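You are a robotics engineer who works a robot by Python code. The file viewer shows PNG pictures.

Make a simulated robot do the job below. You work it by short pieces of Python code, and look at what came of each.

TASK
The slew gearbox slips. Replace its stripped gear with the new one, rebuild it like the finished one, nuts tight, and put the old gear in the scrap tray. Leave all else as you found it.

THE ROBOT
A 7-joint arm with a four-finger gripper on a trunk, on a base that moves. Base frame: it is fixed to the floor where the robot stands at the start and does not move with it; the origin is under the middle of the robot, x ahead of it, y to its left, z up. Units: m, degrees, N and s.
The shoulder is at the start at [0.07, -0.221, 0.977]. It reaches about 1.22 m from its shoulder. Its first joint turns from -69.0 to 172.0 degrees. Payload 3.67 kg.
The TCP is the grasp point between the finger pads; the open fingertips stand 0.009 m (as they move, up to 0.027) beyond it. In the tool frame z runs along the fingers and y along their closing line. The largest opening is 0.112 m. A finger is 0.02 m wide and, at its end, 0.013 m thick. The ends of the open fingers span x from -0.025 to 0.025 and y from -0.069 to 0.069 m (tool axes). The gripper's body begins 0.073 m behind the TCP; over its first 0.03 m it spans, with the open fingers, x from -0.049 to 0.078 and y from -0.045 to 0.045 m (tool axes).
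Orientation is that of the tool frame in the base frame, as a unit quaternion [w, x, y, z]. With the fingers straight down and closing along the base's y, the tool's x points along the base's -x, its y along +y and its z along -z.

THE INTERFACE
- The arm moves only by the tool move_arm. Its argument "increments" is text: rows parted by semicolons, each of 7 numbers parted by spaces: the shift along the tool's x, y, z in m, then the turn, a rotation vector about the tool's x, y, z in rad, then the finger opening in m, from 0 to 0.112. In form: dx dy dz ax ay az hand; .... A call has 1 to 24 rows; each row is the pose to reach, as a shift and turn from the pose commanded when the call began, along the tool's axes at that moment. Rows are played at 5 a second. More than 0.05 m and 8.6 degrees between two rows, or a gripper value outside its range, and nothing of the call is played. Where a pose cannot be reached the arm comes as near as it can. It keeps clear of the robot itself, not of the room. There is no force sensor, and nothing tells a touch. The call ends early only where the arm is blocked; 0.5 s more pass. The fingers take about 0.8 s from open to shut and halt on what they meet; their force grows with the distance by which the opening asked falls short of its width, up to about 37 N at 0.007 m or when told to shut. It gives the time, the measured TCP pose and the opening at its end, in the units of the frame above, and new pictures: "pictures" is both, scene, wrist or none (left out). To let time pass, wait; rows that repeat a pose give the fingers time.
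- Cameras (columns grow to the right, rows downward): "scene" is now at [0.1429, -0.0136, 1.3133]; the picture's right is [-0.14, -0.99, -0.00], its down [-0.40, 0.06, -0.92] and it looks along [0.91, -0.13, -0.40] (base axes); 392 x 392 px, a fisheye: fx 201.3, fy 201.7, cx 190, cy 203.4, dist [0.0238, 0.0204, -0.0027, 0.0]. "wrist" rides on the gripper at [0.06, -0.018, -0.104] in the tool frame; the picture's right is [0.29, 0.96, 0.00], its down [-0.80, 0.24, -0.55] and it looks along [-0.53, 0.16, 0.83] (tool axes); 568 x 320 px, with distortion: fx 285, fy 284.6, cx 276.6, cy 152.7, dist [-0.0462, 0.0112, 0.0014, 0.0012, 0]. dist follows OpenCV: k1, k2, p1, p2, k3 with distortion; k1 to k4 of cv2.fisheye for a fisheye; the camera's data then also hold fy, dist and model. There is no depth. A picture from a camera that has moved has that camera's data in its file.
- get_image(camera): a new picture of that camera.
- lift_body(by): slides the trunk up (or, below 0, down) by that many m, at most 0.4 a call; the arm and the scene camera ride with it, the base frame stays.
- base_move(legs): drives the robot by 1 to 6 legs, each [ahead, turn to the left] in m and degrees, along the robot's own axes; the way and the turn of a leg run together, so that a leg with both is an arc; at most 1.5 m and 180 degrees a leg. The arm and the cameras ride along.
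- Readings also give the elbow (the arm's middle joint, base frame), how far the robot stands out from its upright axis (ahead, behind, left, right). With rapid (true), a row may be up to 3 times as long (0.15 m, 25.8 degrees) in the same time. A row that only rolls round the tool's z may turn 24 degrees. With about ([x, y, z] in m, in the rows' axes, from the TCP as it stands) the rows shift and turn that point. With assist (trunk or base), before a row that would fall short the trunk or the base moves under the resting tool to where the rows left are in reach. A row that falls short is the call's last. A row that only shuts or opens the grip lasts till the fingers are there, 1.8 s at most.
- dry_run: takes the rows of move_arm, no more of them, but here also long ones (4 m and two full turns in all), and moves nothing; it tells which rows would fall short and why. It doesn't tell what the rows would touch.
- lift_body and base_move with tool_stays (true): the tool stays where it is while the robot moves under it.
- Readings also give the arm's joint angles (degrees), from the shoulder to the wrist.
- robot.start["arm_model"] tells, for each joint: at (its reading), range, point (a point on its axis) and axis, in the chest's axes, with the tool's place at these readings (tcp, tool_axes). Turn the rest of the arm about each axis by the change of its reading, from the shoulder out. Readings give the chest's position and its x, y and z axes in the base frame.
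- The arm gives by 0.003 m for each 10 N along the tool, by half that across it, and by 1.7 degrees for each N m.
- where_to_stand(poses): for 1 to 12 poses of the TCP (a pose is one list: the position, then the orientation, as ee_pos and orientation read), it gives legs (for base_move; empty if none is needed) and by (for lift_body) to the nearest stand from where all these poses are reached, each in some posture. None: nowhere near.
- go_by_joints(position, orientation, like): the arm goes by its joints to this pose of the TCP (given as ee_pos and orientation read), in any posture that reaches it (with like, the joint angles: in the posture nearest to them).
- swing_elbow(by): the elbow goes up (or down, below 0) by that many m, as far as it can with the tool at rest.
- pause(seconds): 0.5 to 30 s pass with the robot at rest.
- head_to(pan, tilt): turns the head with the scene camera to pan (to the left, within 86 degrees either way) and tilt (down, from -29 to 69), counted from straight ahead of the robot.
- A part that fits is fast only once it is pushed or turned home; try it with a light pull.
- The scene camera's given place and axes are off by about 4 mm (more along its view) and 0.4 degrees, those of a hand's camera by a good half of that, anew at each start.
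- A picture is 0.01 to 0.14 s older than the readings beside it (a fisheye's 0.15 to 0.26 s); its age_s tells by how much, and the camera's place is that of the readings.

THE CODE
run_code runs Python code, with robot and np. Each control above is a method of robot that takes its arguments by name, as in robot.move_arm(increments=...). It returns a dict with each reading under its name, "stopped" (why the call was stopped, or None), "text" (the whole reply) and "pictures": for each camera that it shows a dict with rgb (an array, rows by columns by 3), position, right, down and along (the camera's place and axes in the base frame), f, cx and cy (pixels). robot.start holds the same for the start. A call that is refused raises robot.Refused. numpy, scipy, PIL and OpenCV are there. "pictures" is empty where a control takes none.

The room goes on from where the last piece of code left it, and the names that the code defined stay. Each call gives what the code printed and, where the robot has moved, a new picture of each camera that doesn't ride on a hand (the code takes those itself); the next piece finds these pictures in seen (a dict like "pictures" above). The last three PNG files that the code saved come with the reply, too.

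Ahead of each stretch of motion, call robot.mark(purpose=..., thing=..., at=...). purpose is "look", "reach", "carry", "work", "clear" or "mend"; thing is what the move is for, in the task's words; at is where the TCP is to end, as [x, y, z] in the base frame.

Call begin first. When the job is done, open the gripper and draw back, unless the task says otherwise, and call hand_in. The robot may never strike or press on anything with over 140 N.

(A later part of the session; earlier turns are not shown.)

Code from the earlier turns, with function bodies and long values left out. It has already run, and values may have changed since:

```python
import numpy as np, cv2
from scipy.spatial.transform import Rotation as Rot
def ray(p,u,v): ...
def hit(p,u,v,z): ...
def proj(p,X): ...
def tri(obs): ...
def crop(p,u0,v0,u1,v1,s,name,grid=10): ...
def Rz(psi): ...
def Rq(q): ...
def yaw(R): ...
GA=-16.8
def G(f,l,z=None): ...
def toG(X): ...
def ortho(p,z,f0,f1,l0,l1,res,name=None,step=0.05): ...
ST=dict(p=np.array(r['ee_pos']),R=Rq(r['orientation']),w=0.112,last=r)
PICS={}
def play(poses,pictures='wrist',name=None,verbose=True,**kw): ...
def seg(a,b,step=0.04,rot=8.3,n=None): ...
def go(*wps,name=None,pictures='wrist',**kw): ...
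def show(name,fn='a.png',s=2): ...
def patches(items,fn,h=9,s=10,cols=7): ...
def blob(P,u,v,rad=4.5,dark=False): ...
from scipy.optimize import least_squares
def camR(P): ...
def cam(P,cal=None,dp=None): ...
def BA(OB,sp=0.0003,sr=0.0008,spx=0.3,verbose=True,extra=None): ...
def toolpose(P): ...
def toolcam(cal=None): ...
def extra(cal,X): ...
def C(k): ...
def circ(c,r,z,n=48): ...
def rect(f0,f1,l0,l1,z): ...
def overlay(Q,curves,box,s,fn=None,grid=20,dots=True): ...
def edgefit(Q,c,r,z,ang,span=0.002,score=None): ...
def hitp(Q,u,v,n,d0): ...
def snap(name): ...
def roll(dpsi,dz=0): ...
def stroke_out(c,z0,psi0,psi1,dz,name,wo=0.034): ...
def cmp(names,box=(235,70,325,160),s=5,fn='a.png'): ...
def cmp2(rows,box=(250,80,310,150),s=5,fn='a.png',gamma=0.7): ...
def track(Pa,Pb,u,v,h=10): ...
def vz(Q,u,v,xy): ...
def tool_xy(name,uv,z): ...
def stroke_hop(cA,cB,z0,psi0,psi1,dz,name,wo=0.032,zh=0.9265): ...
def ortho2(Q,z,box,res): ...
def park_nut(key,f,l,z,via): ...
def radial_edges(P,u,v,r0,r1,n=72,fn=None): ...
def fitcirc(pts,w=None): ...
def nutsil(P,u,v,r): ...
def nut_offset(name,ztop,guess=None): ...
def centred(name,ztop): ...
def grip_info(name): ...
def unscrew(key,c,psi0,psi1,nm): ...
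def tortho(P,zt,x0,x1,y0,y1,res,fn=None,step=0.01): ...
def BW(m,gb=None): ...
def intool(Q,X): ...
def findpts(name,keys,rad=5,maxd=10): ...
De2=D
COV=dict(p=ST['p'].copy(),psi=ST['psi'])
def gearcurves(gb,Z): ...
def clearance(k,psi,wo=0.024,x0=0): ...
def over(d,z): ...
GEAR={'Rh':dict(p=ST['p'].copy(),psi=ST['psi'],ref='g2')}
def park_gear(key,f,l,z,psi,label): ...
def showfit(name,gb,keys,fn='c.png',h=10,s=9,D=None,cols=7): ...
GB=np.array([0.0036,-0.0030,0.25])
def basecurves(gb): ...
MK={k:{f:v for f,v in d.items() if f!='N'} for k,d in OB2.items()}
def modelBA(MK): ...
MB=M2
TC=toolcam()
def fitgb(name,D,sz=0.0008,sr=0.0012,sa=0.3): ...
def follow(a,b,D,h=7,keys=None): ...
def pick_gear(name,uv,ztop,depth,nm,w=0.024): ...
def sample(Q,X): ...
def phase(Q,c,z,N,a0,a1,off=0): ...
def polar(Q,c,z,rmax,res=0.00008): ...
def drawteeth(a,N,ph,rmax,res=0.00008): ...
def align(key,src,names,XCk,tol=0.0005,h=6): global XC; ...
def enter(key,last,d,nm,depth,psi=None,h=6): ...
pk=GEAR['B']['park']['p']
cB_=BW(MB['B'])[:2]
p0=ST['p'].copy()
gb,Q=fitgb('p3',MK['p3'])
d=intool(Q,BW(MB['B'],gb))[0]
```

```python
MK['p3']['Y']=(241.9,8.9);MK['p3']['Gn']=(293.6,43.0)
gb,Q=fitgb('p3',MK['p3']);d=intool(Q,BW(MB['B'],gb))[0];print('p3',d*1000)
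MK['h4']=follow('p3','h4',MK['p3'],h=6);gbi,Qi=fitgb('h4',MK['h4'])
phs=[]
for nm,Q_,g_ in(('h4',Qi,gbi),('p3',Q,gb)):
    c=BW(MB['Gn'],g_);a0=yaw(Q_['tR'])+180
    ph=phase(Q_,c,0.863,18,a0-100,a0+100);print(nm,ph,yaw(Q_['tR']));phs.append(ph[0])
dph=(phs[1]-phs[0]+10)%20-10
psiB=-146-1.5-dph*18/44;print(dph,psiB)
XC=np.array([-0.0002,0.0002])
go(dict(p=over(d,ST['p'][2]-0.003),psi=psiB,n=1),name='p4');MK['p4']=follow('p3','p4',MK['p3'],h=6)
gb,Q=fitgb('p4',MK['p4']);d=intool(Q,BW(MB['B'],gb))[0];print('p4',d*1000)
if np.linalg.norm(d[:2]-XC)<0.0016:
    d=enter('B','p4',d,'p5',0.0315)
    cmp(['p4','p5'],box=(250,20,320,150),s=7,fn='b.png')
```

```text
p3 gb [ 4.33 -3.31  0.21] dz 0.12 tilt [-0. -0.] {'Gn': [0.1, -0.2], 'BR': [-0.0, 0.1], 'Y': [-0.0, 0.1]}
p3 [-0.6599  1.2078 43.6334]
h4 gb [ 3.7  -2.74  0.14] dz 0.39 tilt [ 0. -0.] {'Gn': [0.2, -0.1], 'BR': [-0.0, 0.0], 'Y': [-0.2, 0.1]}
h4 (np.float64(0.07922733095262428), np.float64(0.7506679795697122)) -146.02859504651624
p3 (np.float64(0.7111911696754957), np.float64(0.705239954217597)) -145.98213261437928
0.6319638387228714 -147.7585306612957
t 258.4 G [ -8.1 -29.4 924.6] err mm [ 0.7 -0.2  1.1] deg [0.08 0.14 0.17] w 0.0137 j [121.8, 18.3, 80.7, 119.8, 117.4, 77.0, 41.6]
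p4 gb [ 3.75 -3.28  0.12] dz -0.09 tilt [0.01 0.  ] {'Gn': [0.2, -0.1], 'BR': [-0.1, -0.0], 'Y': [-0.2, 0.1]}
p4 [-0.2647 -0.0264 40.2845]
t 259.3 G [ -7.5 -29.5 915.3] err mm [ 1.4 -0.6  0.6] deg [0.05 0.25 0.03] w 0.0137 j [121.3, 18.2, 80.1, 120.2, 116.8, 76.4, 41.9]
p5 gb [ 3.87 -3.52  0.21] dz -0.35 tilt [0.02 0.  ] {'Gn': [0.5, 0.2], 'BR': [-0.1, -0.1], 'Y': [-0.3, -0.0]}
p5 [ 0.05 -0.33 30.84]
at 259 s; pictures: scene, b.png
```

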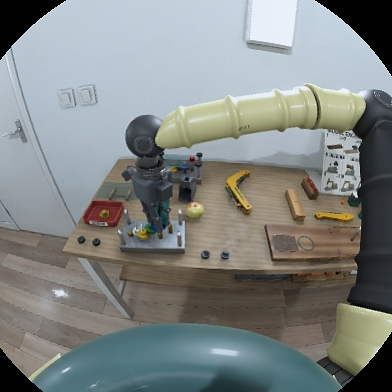

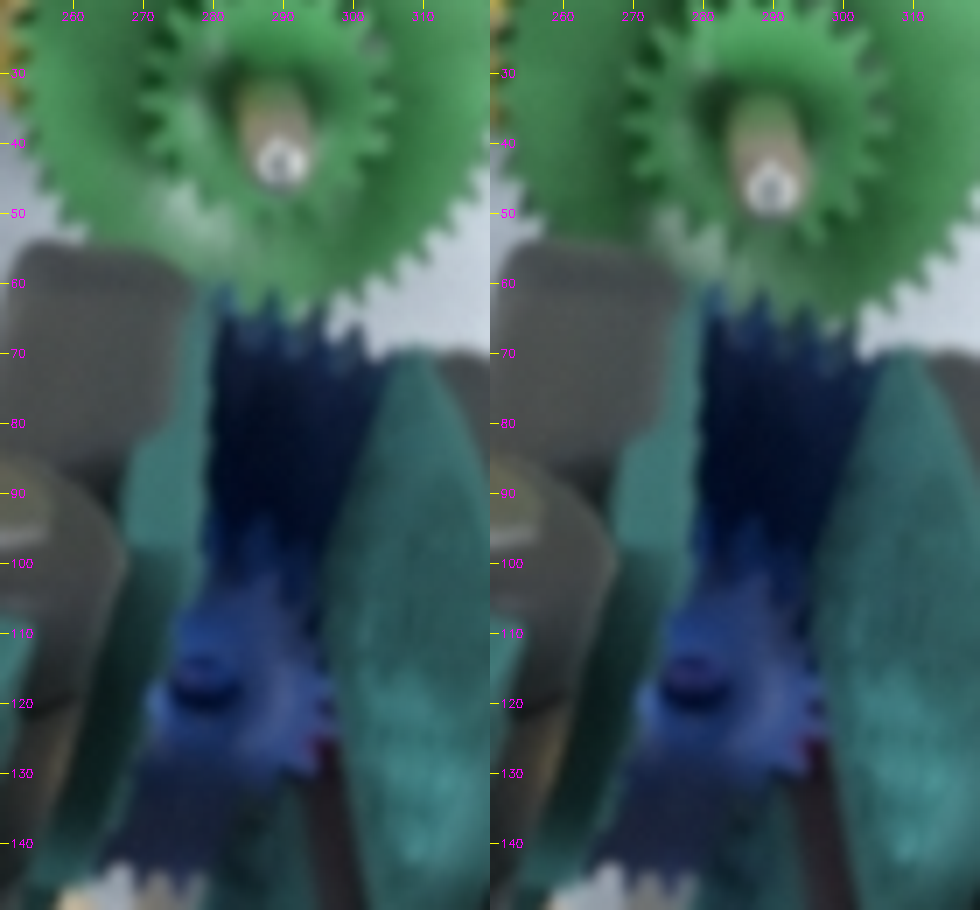

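```python
robot.mark(purpose='work',thing='blue gear',at=[*ST['p'][:2],0.891])
go(dict(p=ST['p']-[0,0,0.012],n=2),dict(p=ST['p']-[0,0,0.0185],n=2),name='p6')
uv=blob(PICS['p6'],278.3,126,5.5);dep=hitp(TC,*uv,[1,0,0],-0.0002)[2];print(uv,dep*1000)
ref=blob(PICS['h3'],278.3,130,5.5);print('ref',ref,hitp(TC,*ref,[1,0,0],-0.0002)[2]*1000)
if dep<0.0142:
    go(dict(p=ST['p']-[0,0,dep-0.0089+0.0016],n=2),name='p7')
    uv=blob(PICS['p7'],278.3,129.5,5.5);print(uv,hitp(TC,*uv,[1,0,0],-0.0002)[2]*1000)
    cmp(['h3','p6','p7'],box=(250,20,320,150),s=6,fn='b.png')
else: cmp(['h3','p6'],box=(250,20,320,150),s=6,fn='b.png')
```

```text
t 260.5 G [ -9.4 -30.6 898. ] err mm [-0.7 -1.1  1.8] deg [0.05 0.25 0.17] w 0.0137 j [120.5, 18.0, 78.9, 120.9, 115.2, 75.0, 42.5]
(np.float64(278.327916270656), np.float64(123.77391122849208)) 13.8173295892296
ref (np.float64(278.39983502995756), np.float64(129.75325416133398)) 8.164471903444548
t 261.1 G [ -9.9 -27.2 892.6] err mm [-0.2  2.3  2.9] deg [-0.03  0.11  0.17] w 0.0137 j [120.2, 17.9, 78.5, 121.1, 114.6, 74.6, 42.8]
(np.float64(278.3264728954885), np.float64(129.5472179719413)) 8.335503690313843
at 261 s; pictures: scene, b.png
```

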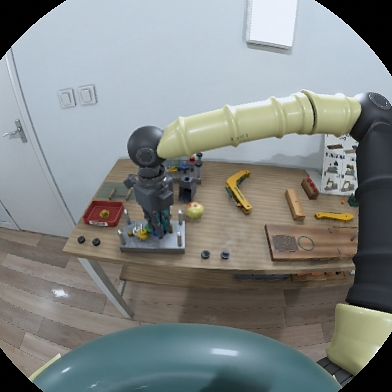

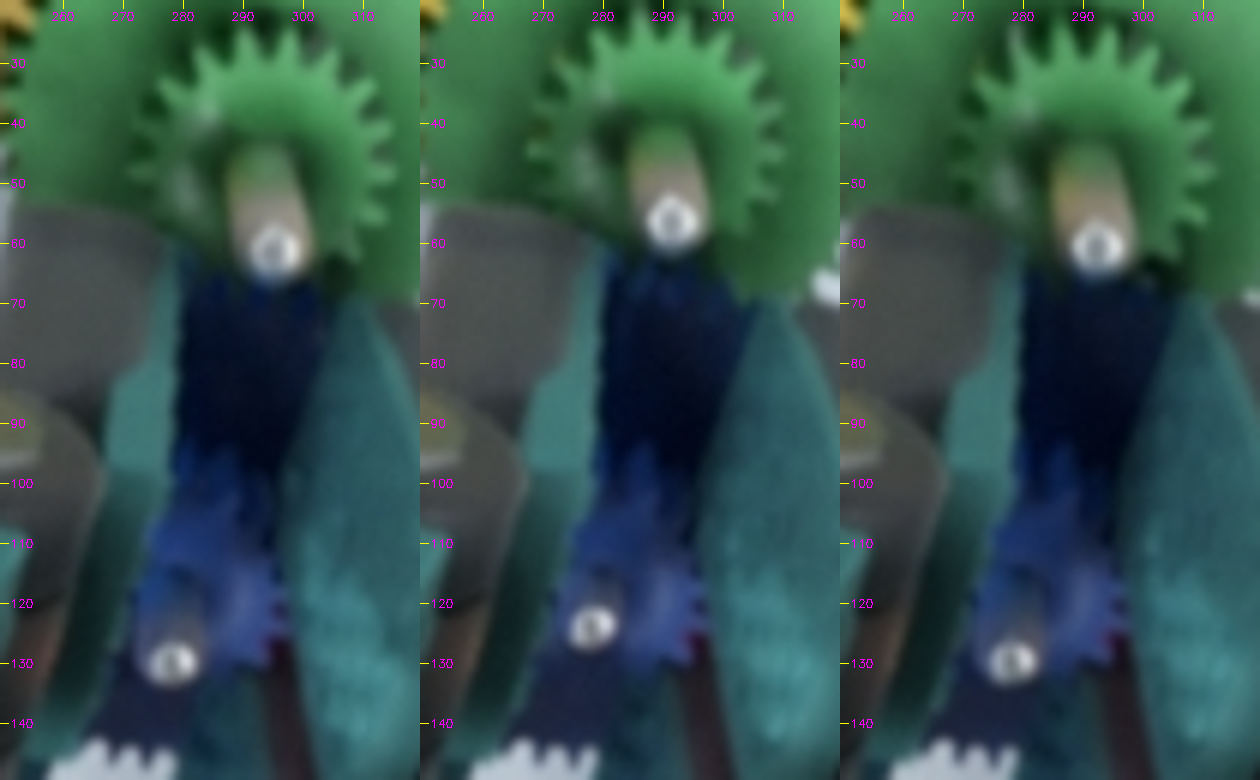

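```python
robot.mark(purpose='clear',thing='blue gear',at=[*ST['p'][:2],0.925])
p0=ST['p'].copy()
go(dict(w=0.024,n=1),dict(p=p0+[0,0,0.012],n=1),dict(p=p0+[0,0,0.036],n=2),name='p8')
pk=GEAR['Rh']['park']['p']
robot.mark(purpose='reach',thing='red gear',at=list(pk))
go(dict(p=G(0.005,-0.027,0.94),psi=-138,n=1),dict(p=G(0.17,-0.003,0.935),psi=-72,w=0.03,n=8),dict(p=[*pk[:2],0.90],psi=-58,n=2),dict(p=[*pk[:2],0.868],psi=-50,n=2),name='q1')
show('p8','a.png');crop(PICS['q1'],235,50,325,140,10,'c.png');
```

```text
t 262.6 G [ -8.8 -29.  927.7] err mm [0.3 0.3 2. ] deg [0.08 0.14 0.17] w 0.0237 j [121.8, 18.5, 81.0, 119.8, 117.5, 77.2, 41.6]
Traceback (most recent call last):
  File "code90", line 7, in <module>
    go(dict(p=G(0.005,-0.027,0.94),psi=-138,n=1),dict(p=G(0.17,-0.003,0.935),psi=-72,w=0.03,n=8),dict(p=[*pk[:2],0.90],psi=-58,n=2),dict(p=[*pk[:2],0.868],psi=-50,n=2),name='q1')
    ~~^^^^^^^^^^^^^^^^^^^^^^^^^^^^^^^^^^^^^^^^^^^^^^^^^^^^^^^^^^^^^^^^^^^^^^^^^^^^^^^^^^^^^^^^^^^^^^^^^^^^^^^^^^^^^^^^^^^^^^^^^^^^^^^^^^^^^^^^^^^^^^^^^^^^^^^^^^^^^^^^^^^^^^^^^^^^
  File "code7", line 39, in go
    o=play([(p,Rz(s),w) for p,s,w in L],name=name,pictures=pictures if name else None,**kw)
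  File "code7", line 15, in play
    out=robot.move_arm(**args)
Refused: row 1 steps farther than a row can; nothing moved
at 263 s; pictures: scene
```

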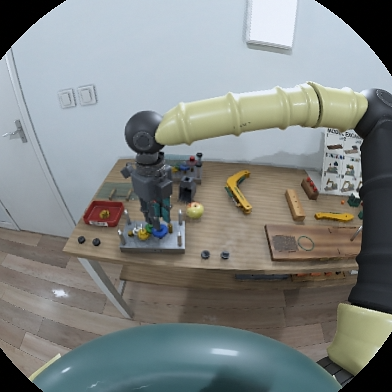

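```python
go(dict(p=G(0.005,-0.027,0.94),psi=-140,n=1),dict(p=G(0.17,-0.003,0.935),psi=-74,w=0.03,n=8),dict(p=[*pk[:2],0.90],psi=-60,n=2),dict(p=[*pk[:2],0.868],psi=-50,n=2),name='q1')
show('p8','a.png');crop(PICS['q1'],235,50,325,140,10,'c.png');
```

```text
t 265.7 G [189.9   0.9 865.9] err mm [ 0.2  0.9 -2.1] deg [-0.21  0.1  -0.05] w 0.0296 j [104.1, 12.7, 85.4, 94.4, 103.6, 87.7, -70.9]
at 266 s; pictures: scene, a.png, c.png
```

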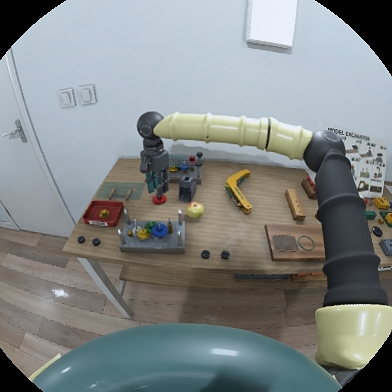

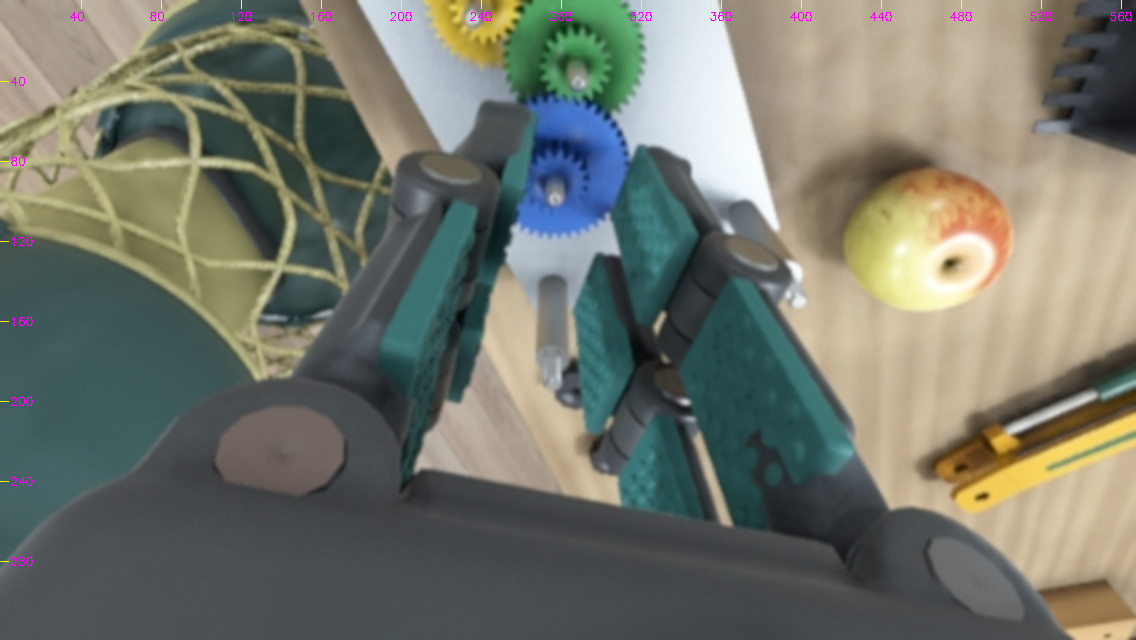

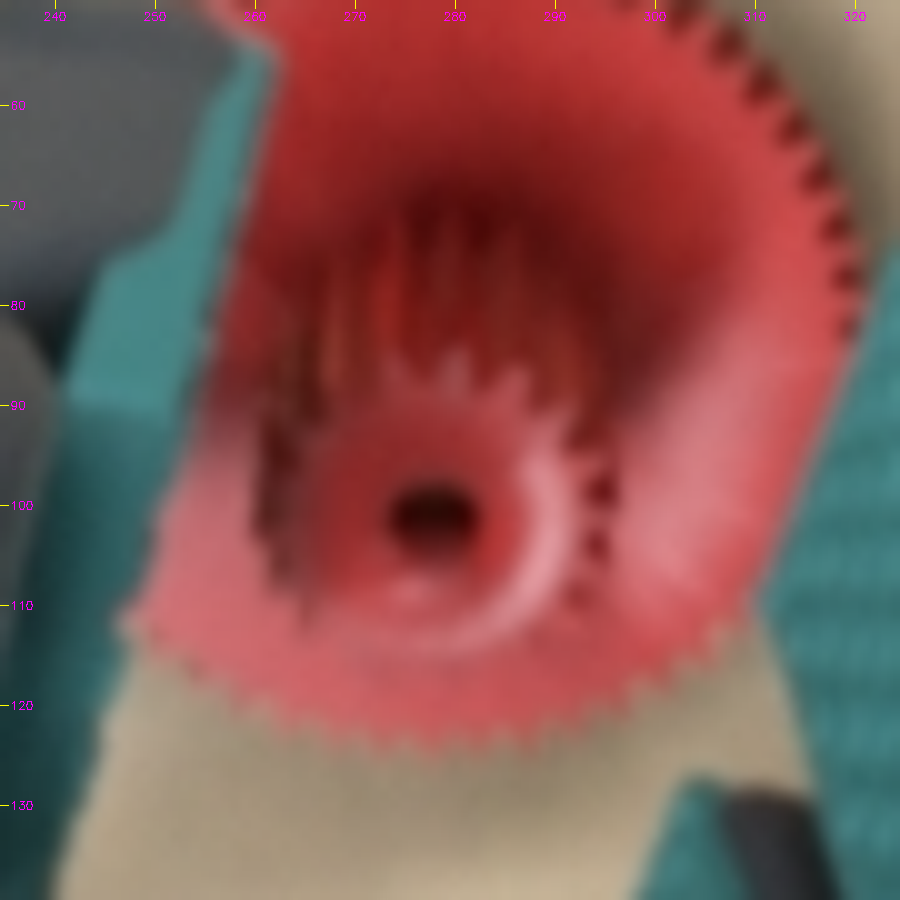

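```python
XC=np.array([-0.00025,0.00015])
pick_gear('q1',(277.9,101.6),0.8270,0.0132,'q2',w=0.026)
cR=BW(MB['Rh'])[:2]
robot.mark(purpose='carry',thing='red gear',at=[*cR,0.908])
p0=ST['p'].copy()
go(dict(p=p0+[0,0,0.02],n=1),dict(p=p0+[0,0,0.065],n=1),dict(p=G(0.175,-0.004,0.945),psi=-54,n=1),dict(p=[*cR,0.952],psi=-70,n=5),dict(p=[*cR,0.9335],psi=-71,n=2),name='q3')
show('q3','a.png');cmp(['g3','q2','q3'],box=(250,40,320,150),s=6,fn='b.png')
MK['q3']=follow('g1','q3',{k:MK['g1'][k] for k in('B','Gn','FR')},h=6)
gb,Q=fitgb('q3',MK['q3']);d=intool(Q,BW(MB['Rh'],gb))[0];print('q3',d*1000,Q['tp'][2]);showfit('q3',gb,['B','Gn','FR','BR'],cols=4,h=14,s=10)
for uv in((240,70),(284,110),(278,125),(272,141),(300,62)): print(track(PICS['g3'],PICS['q3'],*uv,h=5))
```

```text
[-0.4042 -0.0445 39.4972] [189.9926   0.0091 827.    ]
t 267.2 G [188.6  -0.5 842.2] err mm [-1.4  0.2  0.5] deg [-0.01  0.26  0.05] w 0.0131 j [102.2, 12.7, 84.8, 94.9, 101.8, 86.8, -70.5]
t 269.7 G [  9.9 -56.4 933. ] err mm [-0.5 -0.  -0.5] deg [-0.12  0.23 -0.04] w 0.0131 j [112.6, 22.4, 89.4, 119.4, 112.4, 86.9, -34.5]
q3 gb [ 4.1  -2.9   0.23] dz 0.38 tilt [ 0. -0.] {'B': [-0.2, 0.2], 'Gn': [0.2, -0.1], 'FR': [0.0, -0.1]}
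q3 [-0.5658  1.4118 39.5903] 0.9331918925710317
[ 1.3458 -1.0262  0.9988]
[ 0.4963 -0.6659  0.9981]
[ 0.2968 -0.8644  0.9962]
[ 1.2268 -0.5354  0.9784]
[nan nan nan]
at 270 s; pictures: scene, a.png, b.png, c.png
```

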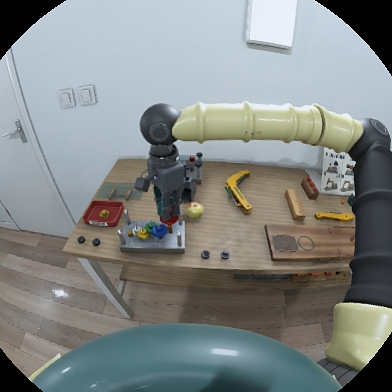

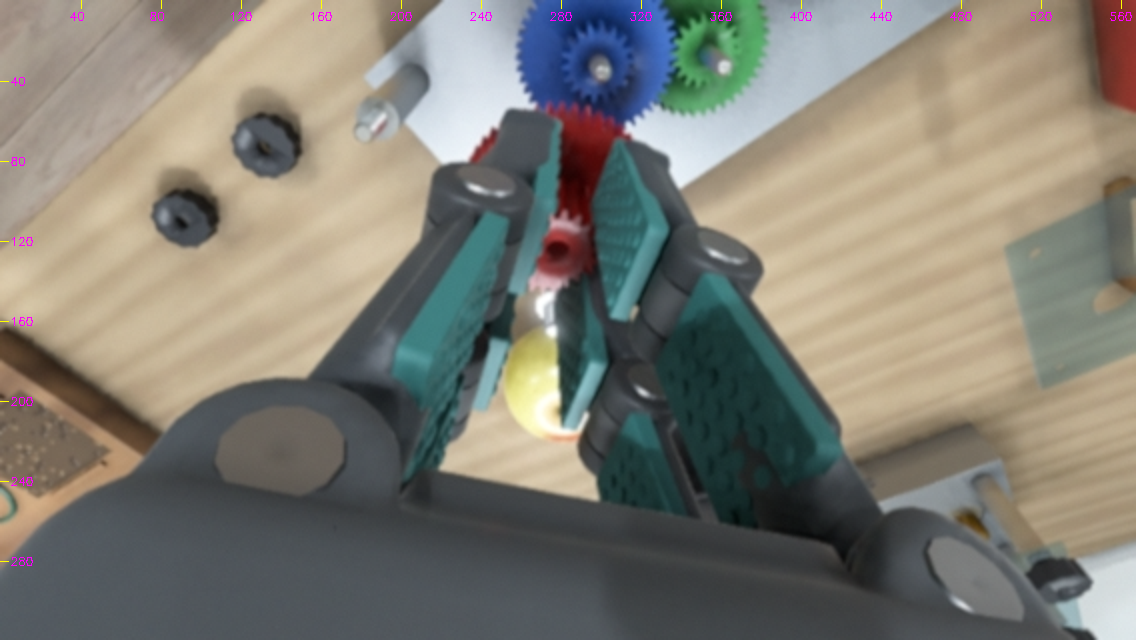

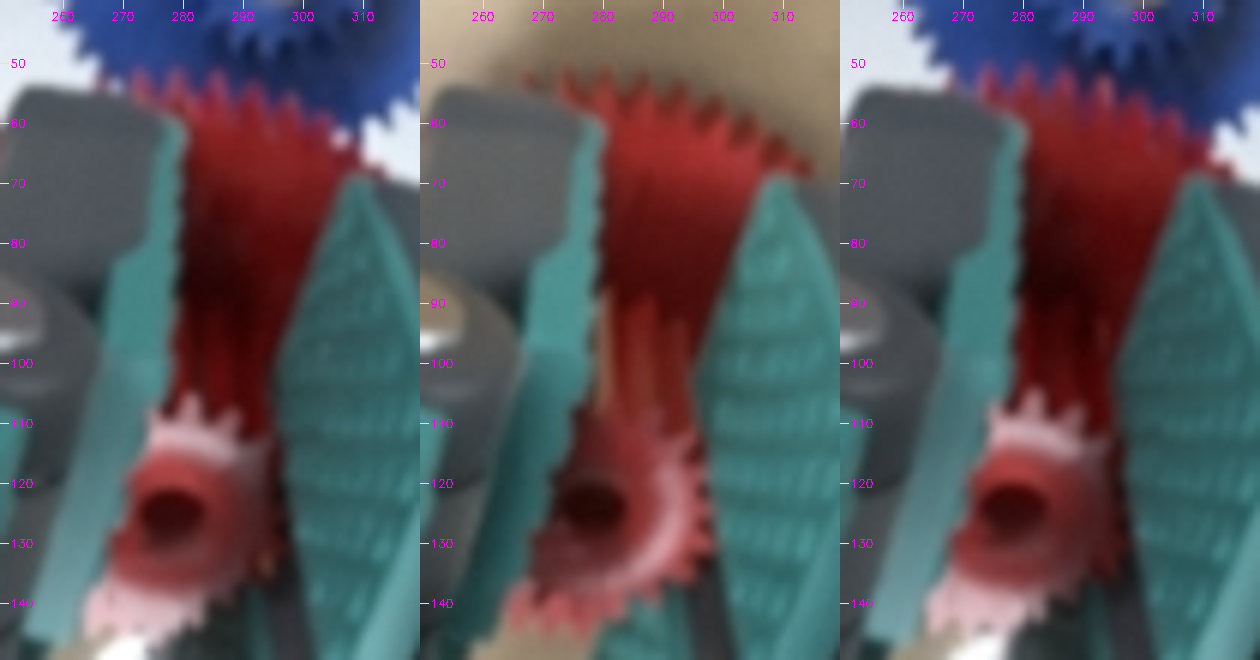

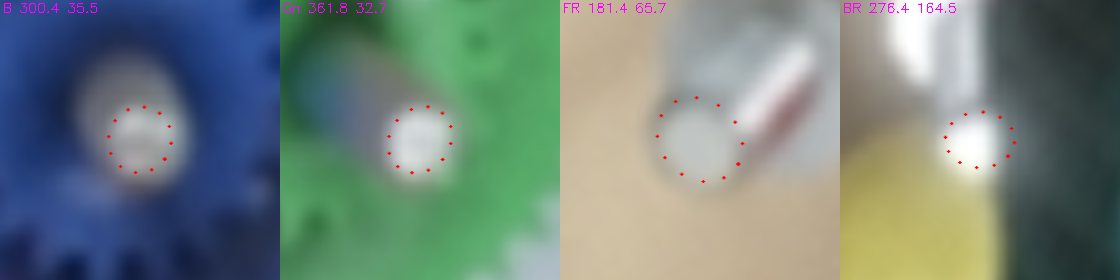

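```python
print(hitp(TC,278.3,124.5,[0,0,1],0.0146)*1000)
MK['g3']=follow('q3','g3',MK['q3'],h=6);gbi,Qi=fitgb('g3',MK['g3']);print(intool(Qi,BW(MB['Rh'],gbi))*1000)
phs=[]
for nm,Q_,g_ in(('g3',Qi,gbi),('q3',Q,gb)):
    c=BW(MB['B'],g_);a0=yaw(Q_['tR'])+180
    ph=phase(Q_,c,0.872,18,a0-100,a0+100);print(nm,ph,yaw(Q_['tR']));phs.append(ph[0])
dph=(phs[1]-phs[0]+10)%20-10
psiR=-71+1.0-dph*18/50;print(dph,psiR)
XC=np.array([-0.0003,0.0002])
go(dict(p=over(d,ST['p'][2]-0.002),psi=psiR,n=1),name='q4');MK['q4']=follow('q3','q4',MK['q3'],h=6)
gb,Q=fitgb('q4',MK['q4']);d=intool(Q,BW(MB['Rh'],gb))[0];print('q4',d*1000)
if np.linalg.norm(d[:2]-XC)<0.0016:
    d=enter('Rh','q4',d,'q5',0.0288)
    cmp(['q4','q5'],box=(250,20,320,150),s=7,fn='b.png')
```

```text
[-0.968   0.2005 14.6   ]
g3 gb [ 4.09 -3.24  0.14] dz 0.13 tilt [ 0. -0.] {'B': [-0.2, 0.1], 'Gn': [0.2, -0.1], 'FR': [0.1, -0.0]}
[[-0.4365 -0.1032 39.3159]]
g3 (np.float64(18.277177385254245), np.float64(0.7372705767915698)) -71.23593643835243
q3 (np.float64(1.2485615224163626), np.float64(0.6630632355707206)) -71.105915813086
2.9713841371621186 -71.06969828937837
t 270.2 G [ 11.8 -55.  931.4] err mm [ 0.4  0.6 -0.1] deg [-0.03  0.16  0.03] w 0.0131 j [112.5, 22.3, 89.3, 119.2, 112.2, 86.8, -34.6]
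q4 gb [ 4.37 -2.91  0.28] dz -0.32 tilt [ 0. -0.] {'B': [-0.0, 0.2], 'Gn': [0.0, -0.1], 'FR': [0.0, -0.1]}
q4 [-0.3409 -0.6927 37.8722]
t 271.0 G [ 12.3 -55.  923.2] err mm [1.4 0.7 0.8] deg [-0.12  0.23  0.03] w 0.0131 j [112.1, 22.2, 88.7, 119.6, 111.5, 86.4, -34.4]
q5 gb [ 4.35 -2.7   0.3 ] dz -0.64 tilt [ 0.   -0.01] {'B': [-0.2, 0.1], 'Gn': [0.1, -0.0], 'FR': [0.1, -0.1]}
q5 [-0.54 -0.4  29.32]
at 271 s; pictures: scene, b.png
```

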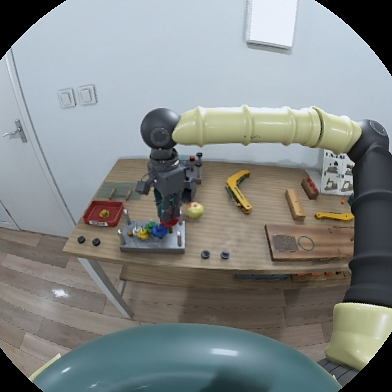

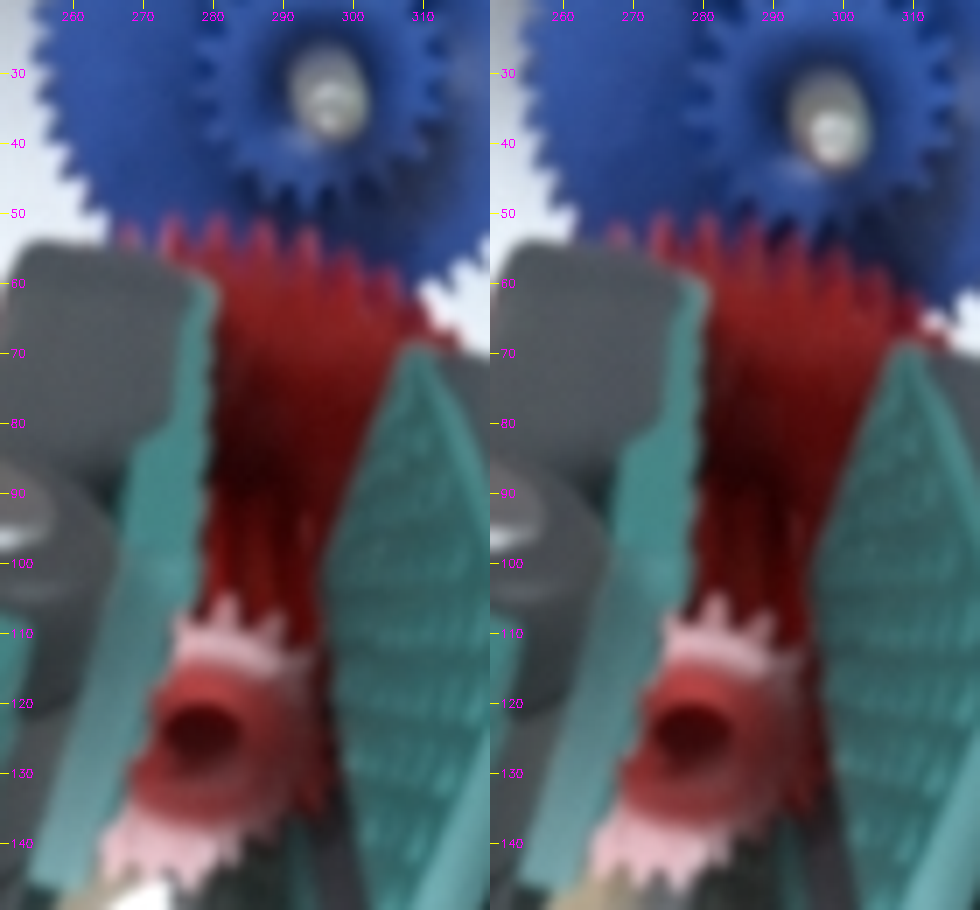

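```python
robot.mark(purpose='work',thing='red gear',at=[*ST['p'][:2],0.908])
go(dict(p=ST['p']-[0,0,0.0115],n=3),name='q6');MK['q6']=follow('q5','q6',MK['q5'],h=6)
gb,Q=fitgb('q6',MK['q6']);d=intool(Q,BW(MB['Rh'],gb))[0];print(d*1000,track(PICS['q5'],PICS['q6'],278,125,h=5))
MK['g2']=follow('g1','g2',{k:MK['g1'][k] for k in('B','Gn','FR')},h=6);gb2,Q2=fitgb('g2',MK['g2']);print('ref',intool(Q2,BW(MB['Rh'],gb2))*1000)
if d[2]<0.0197:
    go(dict(p=ST['p']-[0,0,d[2]-0.0146+0.0016],n=2),name='q7');MK['q7']=follow('q6','q7',MK['q6'],h=6)
    gb,Q=fitgb('q7',MK['q7']);d=intool(Q,BW(MB['Rh'],gb))[0];print(d*1000)
    cmp(['g2','q6','q7'],box=(250,20,320,150),s=6,fn='b.png')
else: cmp(['g2','q6'],box=(250,20,320,150),s=6,fn='b.png')
```

```text
t 271.9 G [ 11.9 -56.6 913.4] err mm [ 0.5 -0.7  2.5] deg [-0.15  0.39  0.29] w 0.0131 j [111.6, 22.1, 88.0, 119.9, 110.7, 85.8, -34.2]
q6 gb [ 4.48 -3.89  0.29] dz -1.28 tilt [ 0.   -0.01] {'B': [-0.1, 0.1], 'Gn': [-0.0, -0.0], 'FR': [0.1, -0.1]}
[-0.3202 -0.5276 18.2769] [-0.0024 -0.0048  0.9977]
g2 gb [ 4.09 -3.48  0.17] dz -0.56 tilt [ 0. -0.] {'B': [-0.1, 0.1], 'Gn': [0.1, -0.1], 'FR': [0.1, -0.1]}
ref [[-0.9136 -0.5625 13.8136]]
t 272.5 G [ 11.6 -57.  907.1] err mm [ 0.1 -1.   1.4] deg [0.04 0.25 0.13] w 0.0131 j [111.3, 22.2, 87.7, 120.1, 110.3, 85.4, -34.2]
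q7 gb [ 4.69 -3.63  0.27] dz 0.22 tilt [ 0. -0.] {'B': [-0.0, 0.1], 'Gn': [0.1, -0.0], 'FR': [-0.0, -0.0]}
[ 0.0375 -0.4492 13.5498]
at 273 s; pictures: scene, b.png
```

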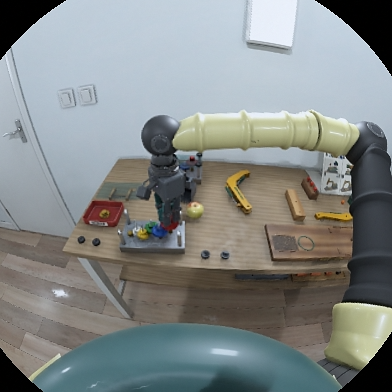

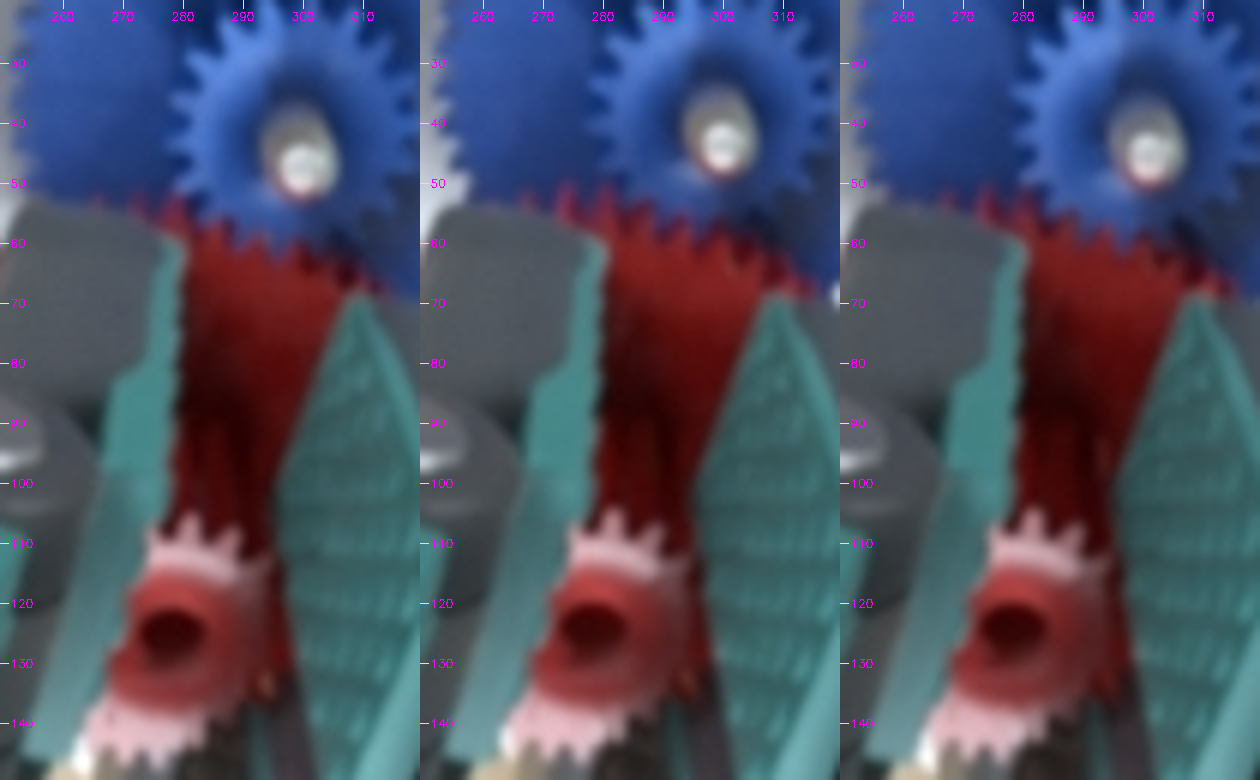

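```python
robot.mark(purpose='clear',thing='red gear',at=[*ST['p'][:2],0.94])
p0=ST['p'].copy()
go(dict(w=0.028,n=1),dict(p=p0+[0,0,0.012],n=1),dict(p=p0+[0,0,0.03],n=1),name='q8')
pk=COV['p']
robot.mark(purpose='reach',thing='cover',at=list(pk))
go(dict(p=G(0.03,-0.035,0.948),psi=-76,n=1),dict(p=G(0.21,0.14,0.93),psi=-107,w=0.112,n=7),dict(p=[*pk[:2],0.895],psi=-110.2,n=1),dict(p=[*pk[:2],0.848],n=2),name='s1')
show('q8','a.png');show('s1','b.png')
```

```text
t 273.8 G [ 13.1 -55.9 937.6] err mm [ 1.9 -0.4  1.9] deg [-0.03  0.16  0.13] w 0.0277 j [113.1, 22.2, 89.1, 118.8, 112.9, 86.9, -35.1]
t 276.5 G [228.  158.9 848.2] err mm [-0.2  1.   0.2] deg [-0.09 -0.07  0.16] w 0.1118 j [106.6, -6.3, 79.0, 73.3, 109.5, 82.9, -14.9]
at 276 s; pictures: scene, a.png, b.png
```

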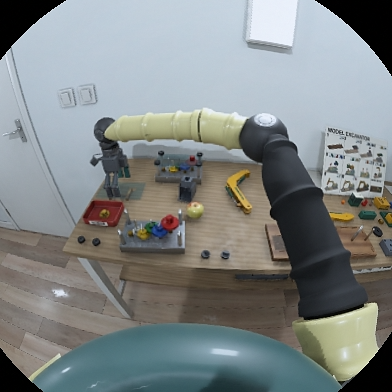

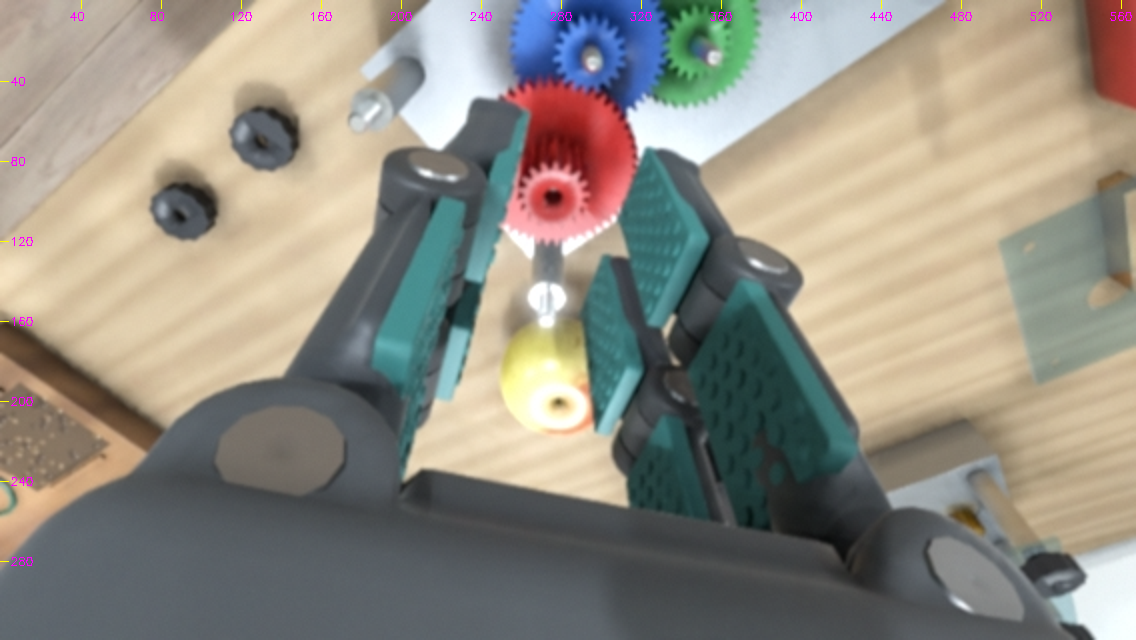

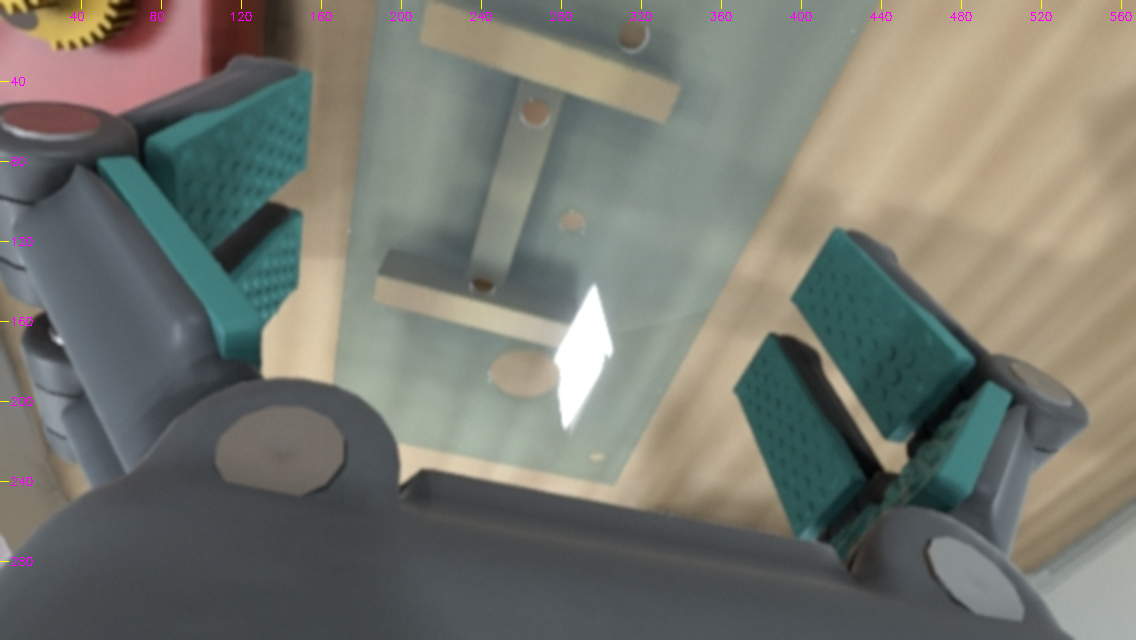

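```python
def coverX(x,keys):
    # x: origin in the tool frame, yaw; gearbox l along tool x, f along tool y
    R=Rot.from_rotvec([x[4] if len(x)>4 else 0,x[5] if len(x)>4 else 0,x[3]]).as_matrix()
    return np.array([x[:3]+R@[MB[k][1],MB[k][0],0] for k in keys])
def fitcover(D):
    ks=list(D);uv=np.array([D[k] for k in ks])
    s=least_squares(lambda x:np.concatenate([(proj(TC,coverX(x,ks))-uv).ravel()/0.3,x[4:]/0.004]),[0,0,.02,0,0,0],x_scale=.001,loss='soft_l1')
    x=s.x;print('cover',(x[:3]*1000).round(2),np.degrees(x[3:]).round(2),(proj(TC,coverX(x,ks))-uv).round(1).tolist());return x
def hole(P,u,v,rad):
    a=P['rgb'].astype(np.float32);g=(a[...,0]-a[...,1])/(a.sum(2)+30)*600
    return blob(dict(rgb=np.repeat(g[...,None],3,2)),u,v,rad=rad)
H5={k:hole(PICS['e5'],*uv) for k,uv in dict(W=(326,27.5,12),Y=(267.5,72.5,11),Gn=(289,134,9.5),B=(237,168.5,8.5)).items()}
H6={k:hole(PICS['e6'],*uv) for k,uv in dict(W=(326,27.5,12),Y=(267.5,72.5,11),Gn=(289,134,9.5),B=(237,168.5,8.5)).items()}
H1={k:hole(PICS['s1'],*uv) for k,uv in dict(W=(316,17.5,11),Y=(267.5,55.5,10),Gn=(286,110,8.5),B=(241,142.5,8),BR=(298.3,228,5.5)).items()}
patches([(PICS[n],n+k,uv) for n,H in(('e5',H5),('e6',H6),('s1',H1)) for k,uv in H.items()],'c.png',h=12,s=8,cols=4)
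x5=fitcover(H5);x6=fitcover(H6);x1=fitcover(H1)
for n,Dd in(('e2',De2),('e3',None),('e4',None)):
    if Dd is None: Dd=follow('e2',n,De2,h=5)
    if len(Dd)>1:
        gb,Q=fitgb(n,Dd,sz=0.002);print(intool(Q,BW([0,0,.8785],gb))*1000,yaw(Q['tR'])-GA-gb[2]+90)
```

```text
cover [ 0.11 -0.07  6.65] [ 0.3  -0.04  0.02] [[-0.1, -0.2], [0.5, 0.8], [-0.0, -0.1], [-0.2, -0.0]]
cover [ 0.48 -0.04  6.21] [ 0.4   0.01 -0.05] [[0.1, -0.0], [-0.1, 0.1], [0.1, 0.0], [0.0, -0.1]]
cover [-0.01 -0.62 30.53] [ 0.13  0.03 -0.01] [[0.0, -0.1], [-0.1, 0.1], [0.1, 0.1], [0.1, -0.1], [-0.1, 0.0]]
e2 gb [ 3.36 -3.38  0.13] dz -1.44 tilt [0.01 0.01] {'W': [0.1, -0.1], 'Y': [-0.1, 0.6], 'Gn': [0.0, -1.0], 'B': [-0.1, 0.1]}
[[0.886  0.6798 6.2991]] 0.31769761214765424
e3 gb [ 3.07 -3.58  0.21] dz 0.01 tilt [0.   0.01] {'W': [0.1, -0.1], 'Y': [0.1, 0.6], 'Gn': [-0.1, -1.0], 'B': [-0.1, 0.2]}
[[ 0.0638  0.4829 12.253 ]] 0.22166174230984836
e4 gb [ 3.89 -3.2   0.16] dz 0.06 tilt [0.   0.01] {'W': [0.1, -0.1], 'Y': [0.0, 0.6], 'Gn': [0.0, -8.8], 'B': [-0.1, 0.3]}
[[-0.3602 -0.1886 28.0682]] 0.29613917412339674
at 276 s; pictures: c.png
```

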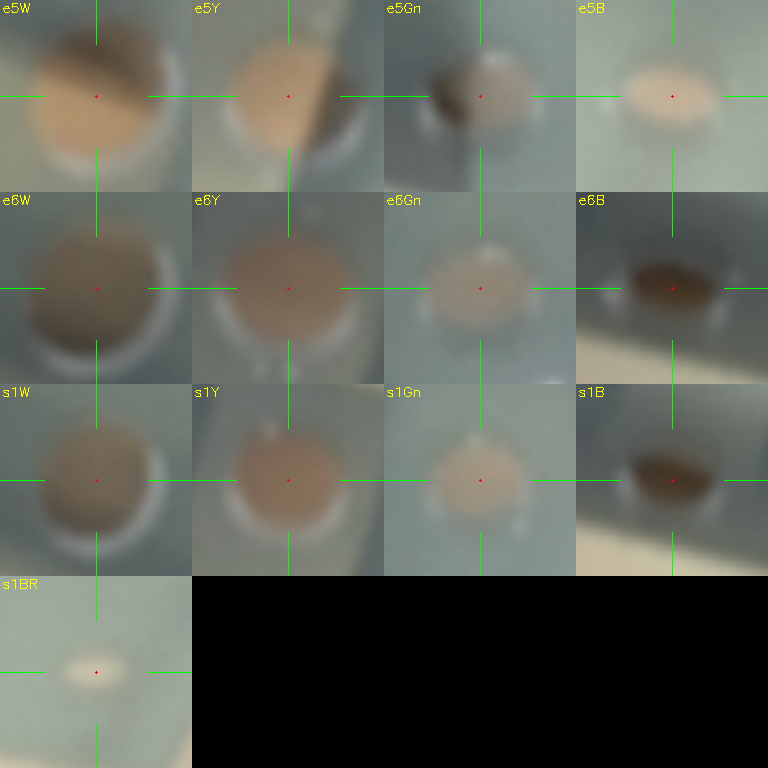

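```python
pt=ST['p']+ST['R']@[-0.0003,-0.00055,0.0245]
go(dict(p=pt,psi=-110.0,n=3),dict(w=0.088,n=1),name='s2')
assert 0.097<ST['last']['width']<0.102
cC=BW([0,0,0.9])[:2]
robot.mark(purpose='carry',thing='cover',at=[*cC,0.885])
p0=ST['p'].copy()
go(dict(p=p0+[0,0,0.015],n=2),name='s3')
H3={k:hole(PICS['s3'],*uv) for k,uv in dict(W=(326,27.5,12),Y=(267.5,72.5,11),Gn=(289,134,9.5),B=(237,168.5,8.5)).items()}
x3=fitcover(H3)
assert x3[2]<0.0105
go(dict(p=p0+[0,0,0.06],n=1),dict(p=G(0.21,0.145,0.92),n=1),dict(p=G(0.16,0.11,0.937),n=2),dict(p=[*cC,0.935],psi=-106.5,n=5),dict(p=[*cC,0.9085],n=3),name='s4')
show('s4','a.png');patches([(PICS['s3'],k,uv) for k,uv in H3.items()],'c.png',h=12,s=8,cols=4)
showfit('s4',GB,['W','Y','Gn','B','Rh','BR','FR'],fn='b.png',cols=4,h=14,s=10);
```

```text
t 278.1 G [227.3 159.8 822.4] err mm [ 0.   2.2 -1.1] deg [-0.19 -0.13 -0.2 ] w 0.0996 j [105.3, -6.3, 77.9, 74.1, 108.5, 81.5, -14.3]
t 278.9 G [228.6 158.9 837.2] err mm [ 1.   0.9 -1.3] deg [ 0.    0.   -0.04] w 0.0996 j [106.1, -6.2, 78.6, 73.8, 109.1, 82.3, -14.5]
cover [ 0.46 -0.07  5.92] [ 0.29  0.04 -0.09] [[0.1, -0.0], [-0.2, 0.0], [0.1, 0.3], [0.0, -0.3]]
t 281.8 G [  3.1  -2.5 907.5] err mm [-0.4  0.6 -1. ] deg [ 0.18  0.14 -0.01] w 0.0996 j [115.8, 15.8, 84.3, 117.1, 113.2, 80.5, 2.8]
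at 282 s; pictures: scene, a.png, c.png, b.png
```

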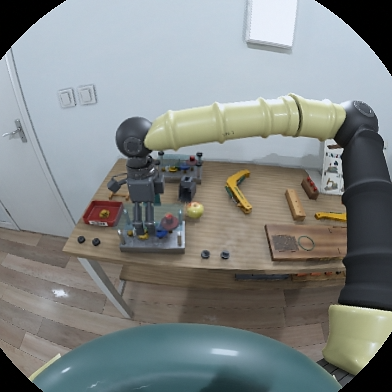

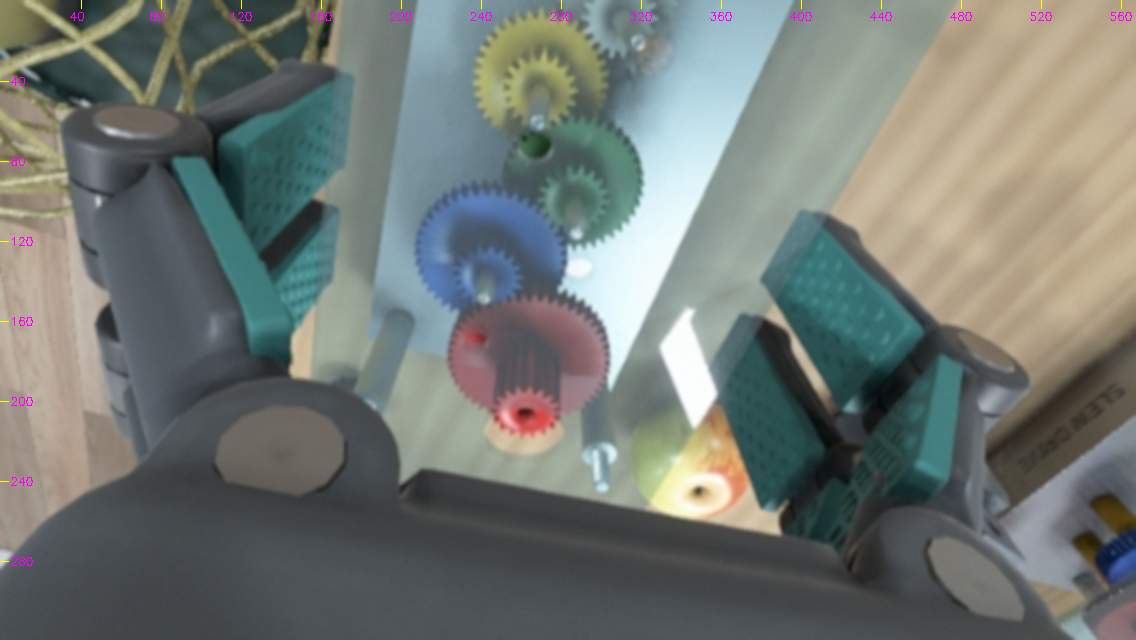

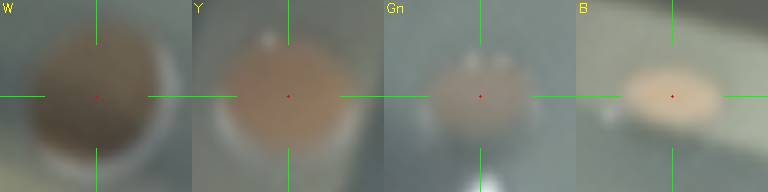

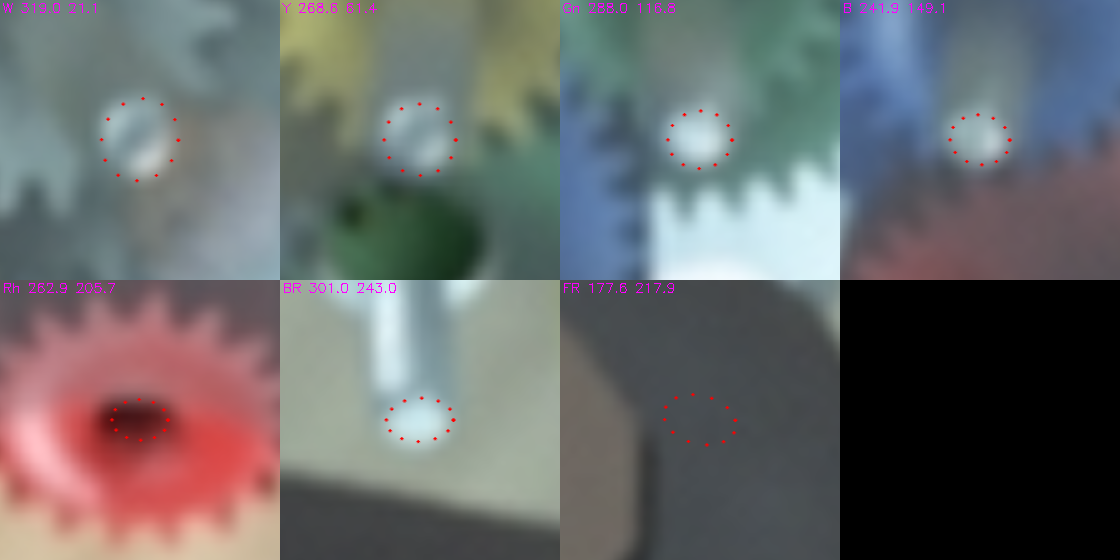

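```python
MK['s4']=dict(W=(318.8,21.0),Y=(268.5,61.5),Gn=(288.0,115.8),B=(241.8,149.0),Rh=(262.8,205.9),BR=(300.9,243.2))
def cover_err(name):
    gb,Q=fitgb(name,MK[name],sz=0.001)
    o=intool(Q,BW([0,0,.8785],gb))[0];ax=intool(Q,BW([0,.1,.8785],gb))[0]-o
    a=np.degrees(np.arctan2(ax[1],ax[0]));print(name,'origin',(o*1000).round(2),'yaw %.2f'%a,'pitch %.2f'%np.degrees(ax[2]/.1));return o,a
o,a=cover_err('s4')
XC=np.array([0.0004,-0.00005])
go(dict(p=over(o,ST['p'][2]-0.004),psi=ST['psi']-(a-0.33),n=1),name='s5');MK['s5']=follow('s4','s5',MK['s4'],h=5)
o,a=cover_err('s5')
if np.linalg.norm(o[:2]-XC)<0.0014:
    pt=over(o,0);pt=ST['p']+0.6*(pt-ST['p']);pt[2]=ST['p'][2]-(o[2]-0.0155)
    go(dict(p=pt,n=4),name='s6');MK['s6']=follow('s5','s6',MK['s5'],h=5);o,a=cover_err('s6');show('s6')
```

```text
s4 gb [ 3.52 -2.95  0.27] dz -0.08 tilt [0.02 0.  ] {'W': [0.1, -0.0], 'Y': [-0.0, -0.2], 'Gn': [-0.1, 1.0], 'B': [-0.1, 0.1], 'Rh': [0.0, -0.2], 'BR': [0.1, -0.2]}
s4 origin [-0.63  0.45 30.28] yaw -0.02 pitch 0.10
t 282.3 G [  2.   -4.1 903.6] err mm [-2.1  0.5 -0.9] deg [0.02 0.16 0.14] w 0.0996 j [115.5, 15.9, 84.1, 117.3, 112.8, 80.2, 2.4]
s5 gb [ 3.16 -3.48  0.35] dz -0.36 tilt [ 0.   -0.01] {'W': [-0.1, 0.0], 'Y': [-0.1, -0.4], 'Gn': [0.1, 0.7], 'B': [0.0, 0.0], 'Rh': [-0.0, -0.3], 'BR': [-0.0, 0.0]}
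s5 origin [ 0.66  0.29 25.49] yaw 0.41 pitch 0.07
t 283.5 G [  4.2  -3.2 895.4] err mm [0.1 0.6 0.9] deg [-0.05  0.25  0.05] w 0.0996 j [115.1, 15.7, 83.5, 117.5, 112.1, 79.7, 2.7]
lost BR 0.6950736045837402
s6 gb [ 3.48 -2.85  0.34] dz -0.21 tilt [ 0.01 -0.  ] {'W': [0.1, 0.1], 'Y': [-0.1, -0.5], 'Gn': [-0.0, 1.1], 'B': [-0.1, 0.1], 'Rh': [0.1, -0.4]}
s6 origin [-0.23 -0.2  16.53] yaw 0.28 pitch -0.07
at 283 s; pictures: scene, a.png
```

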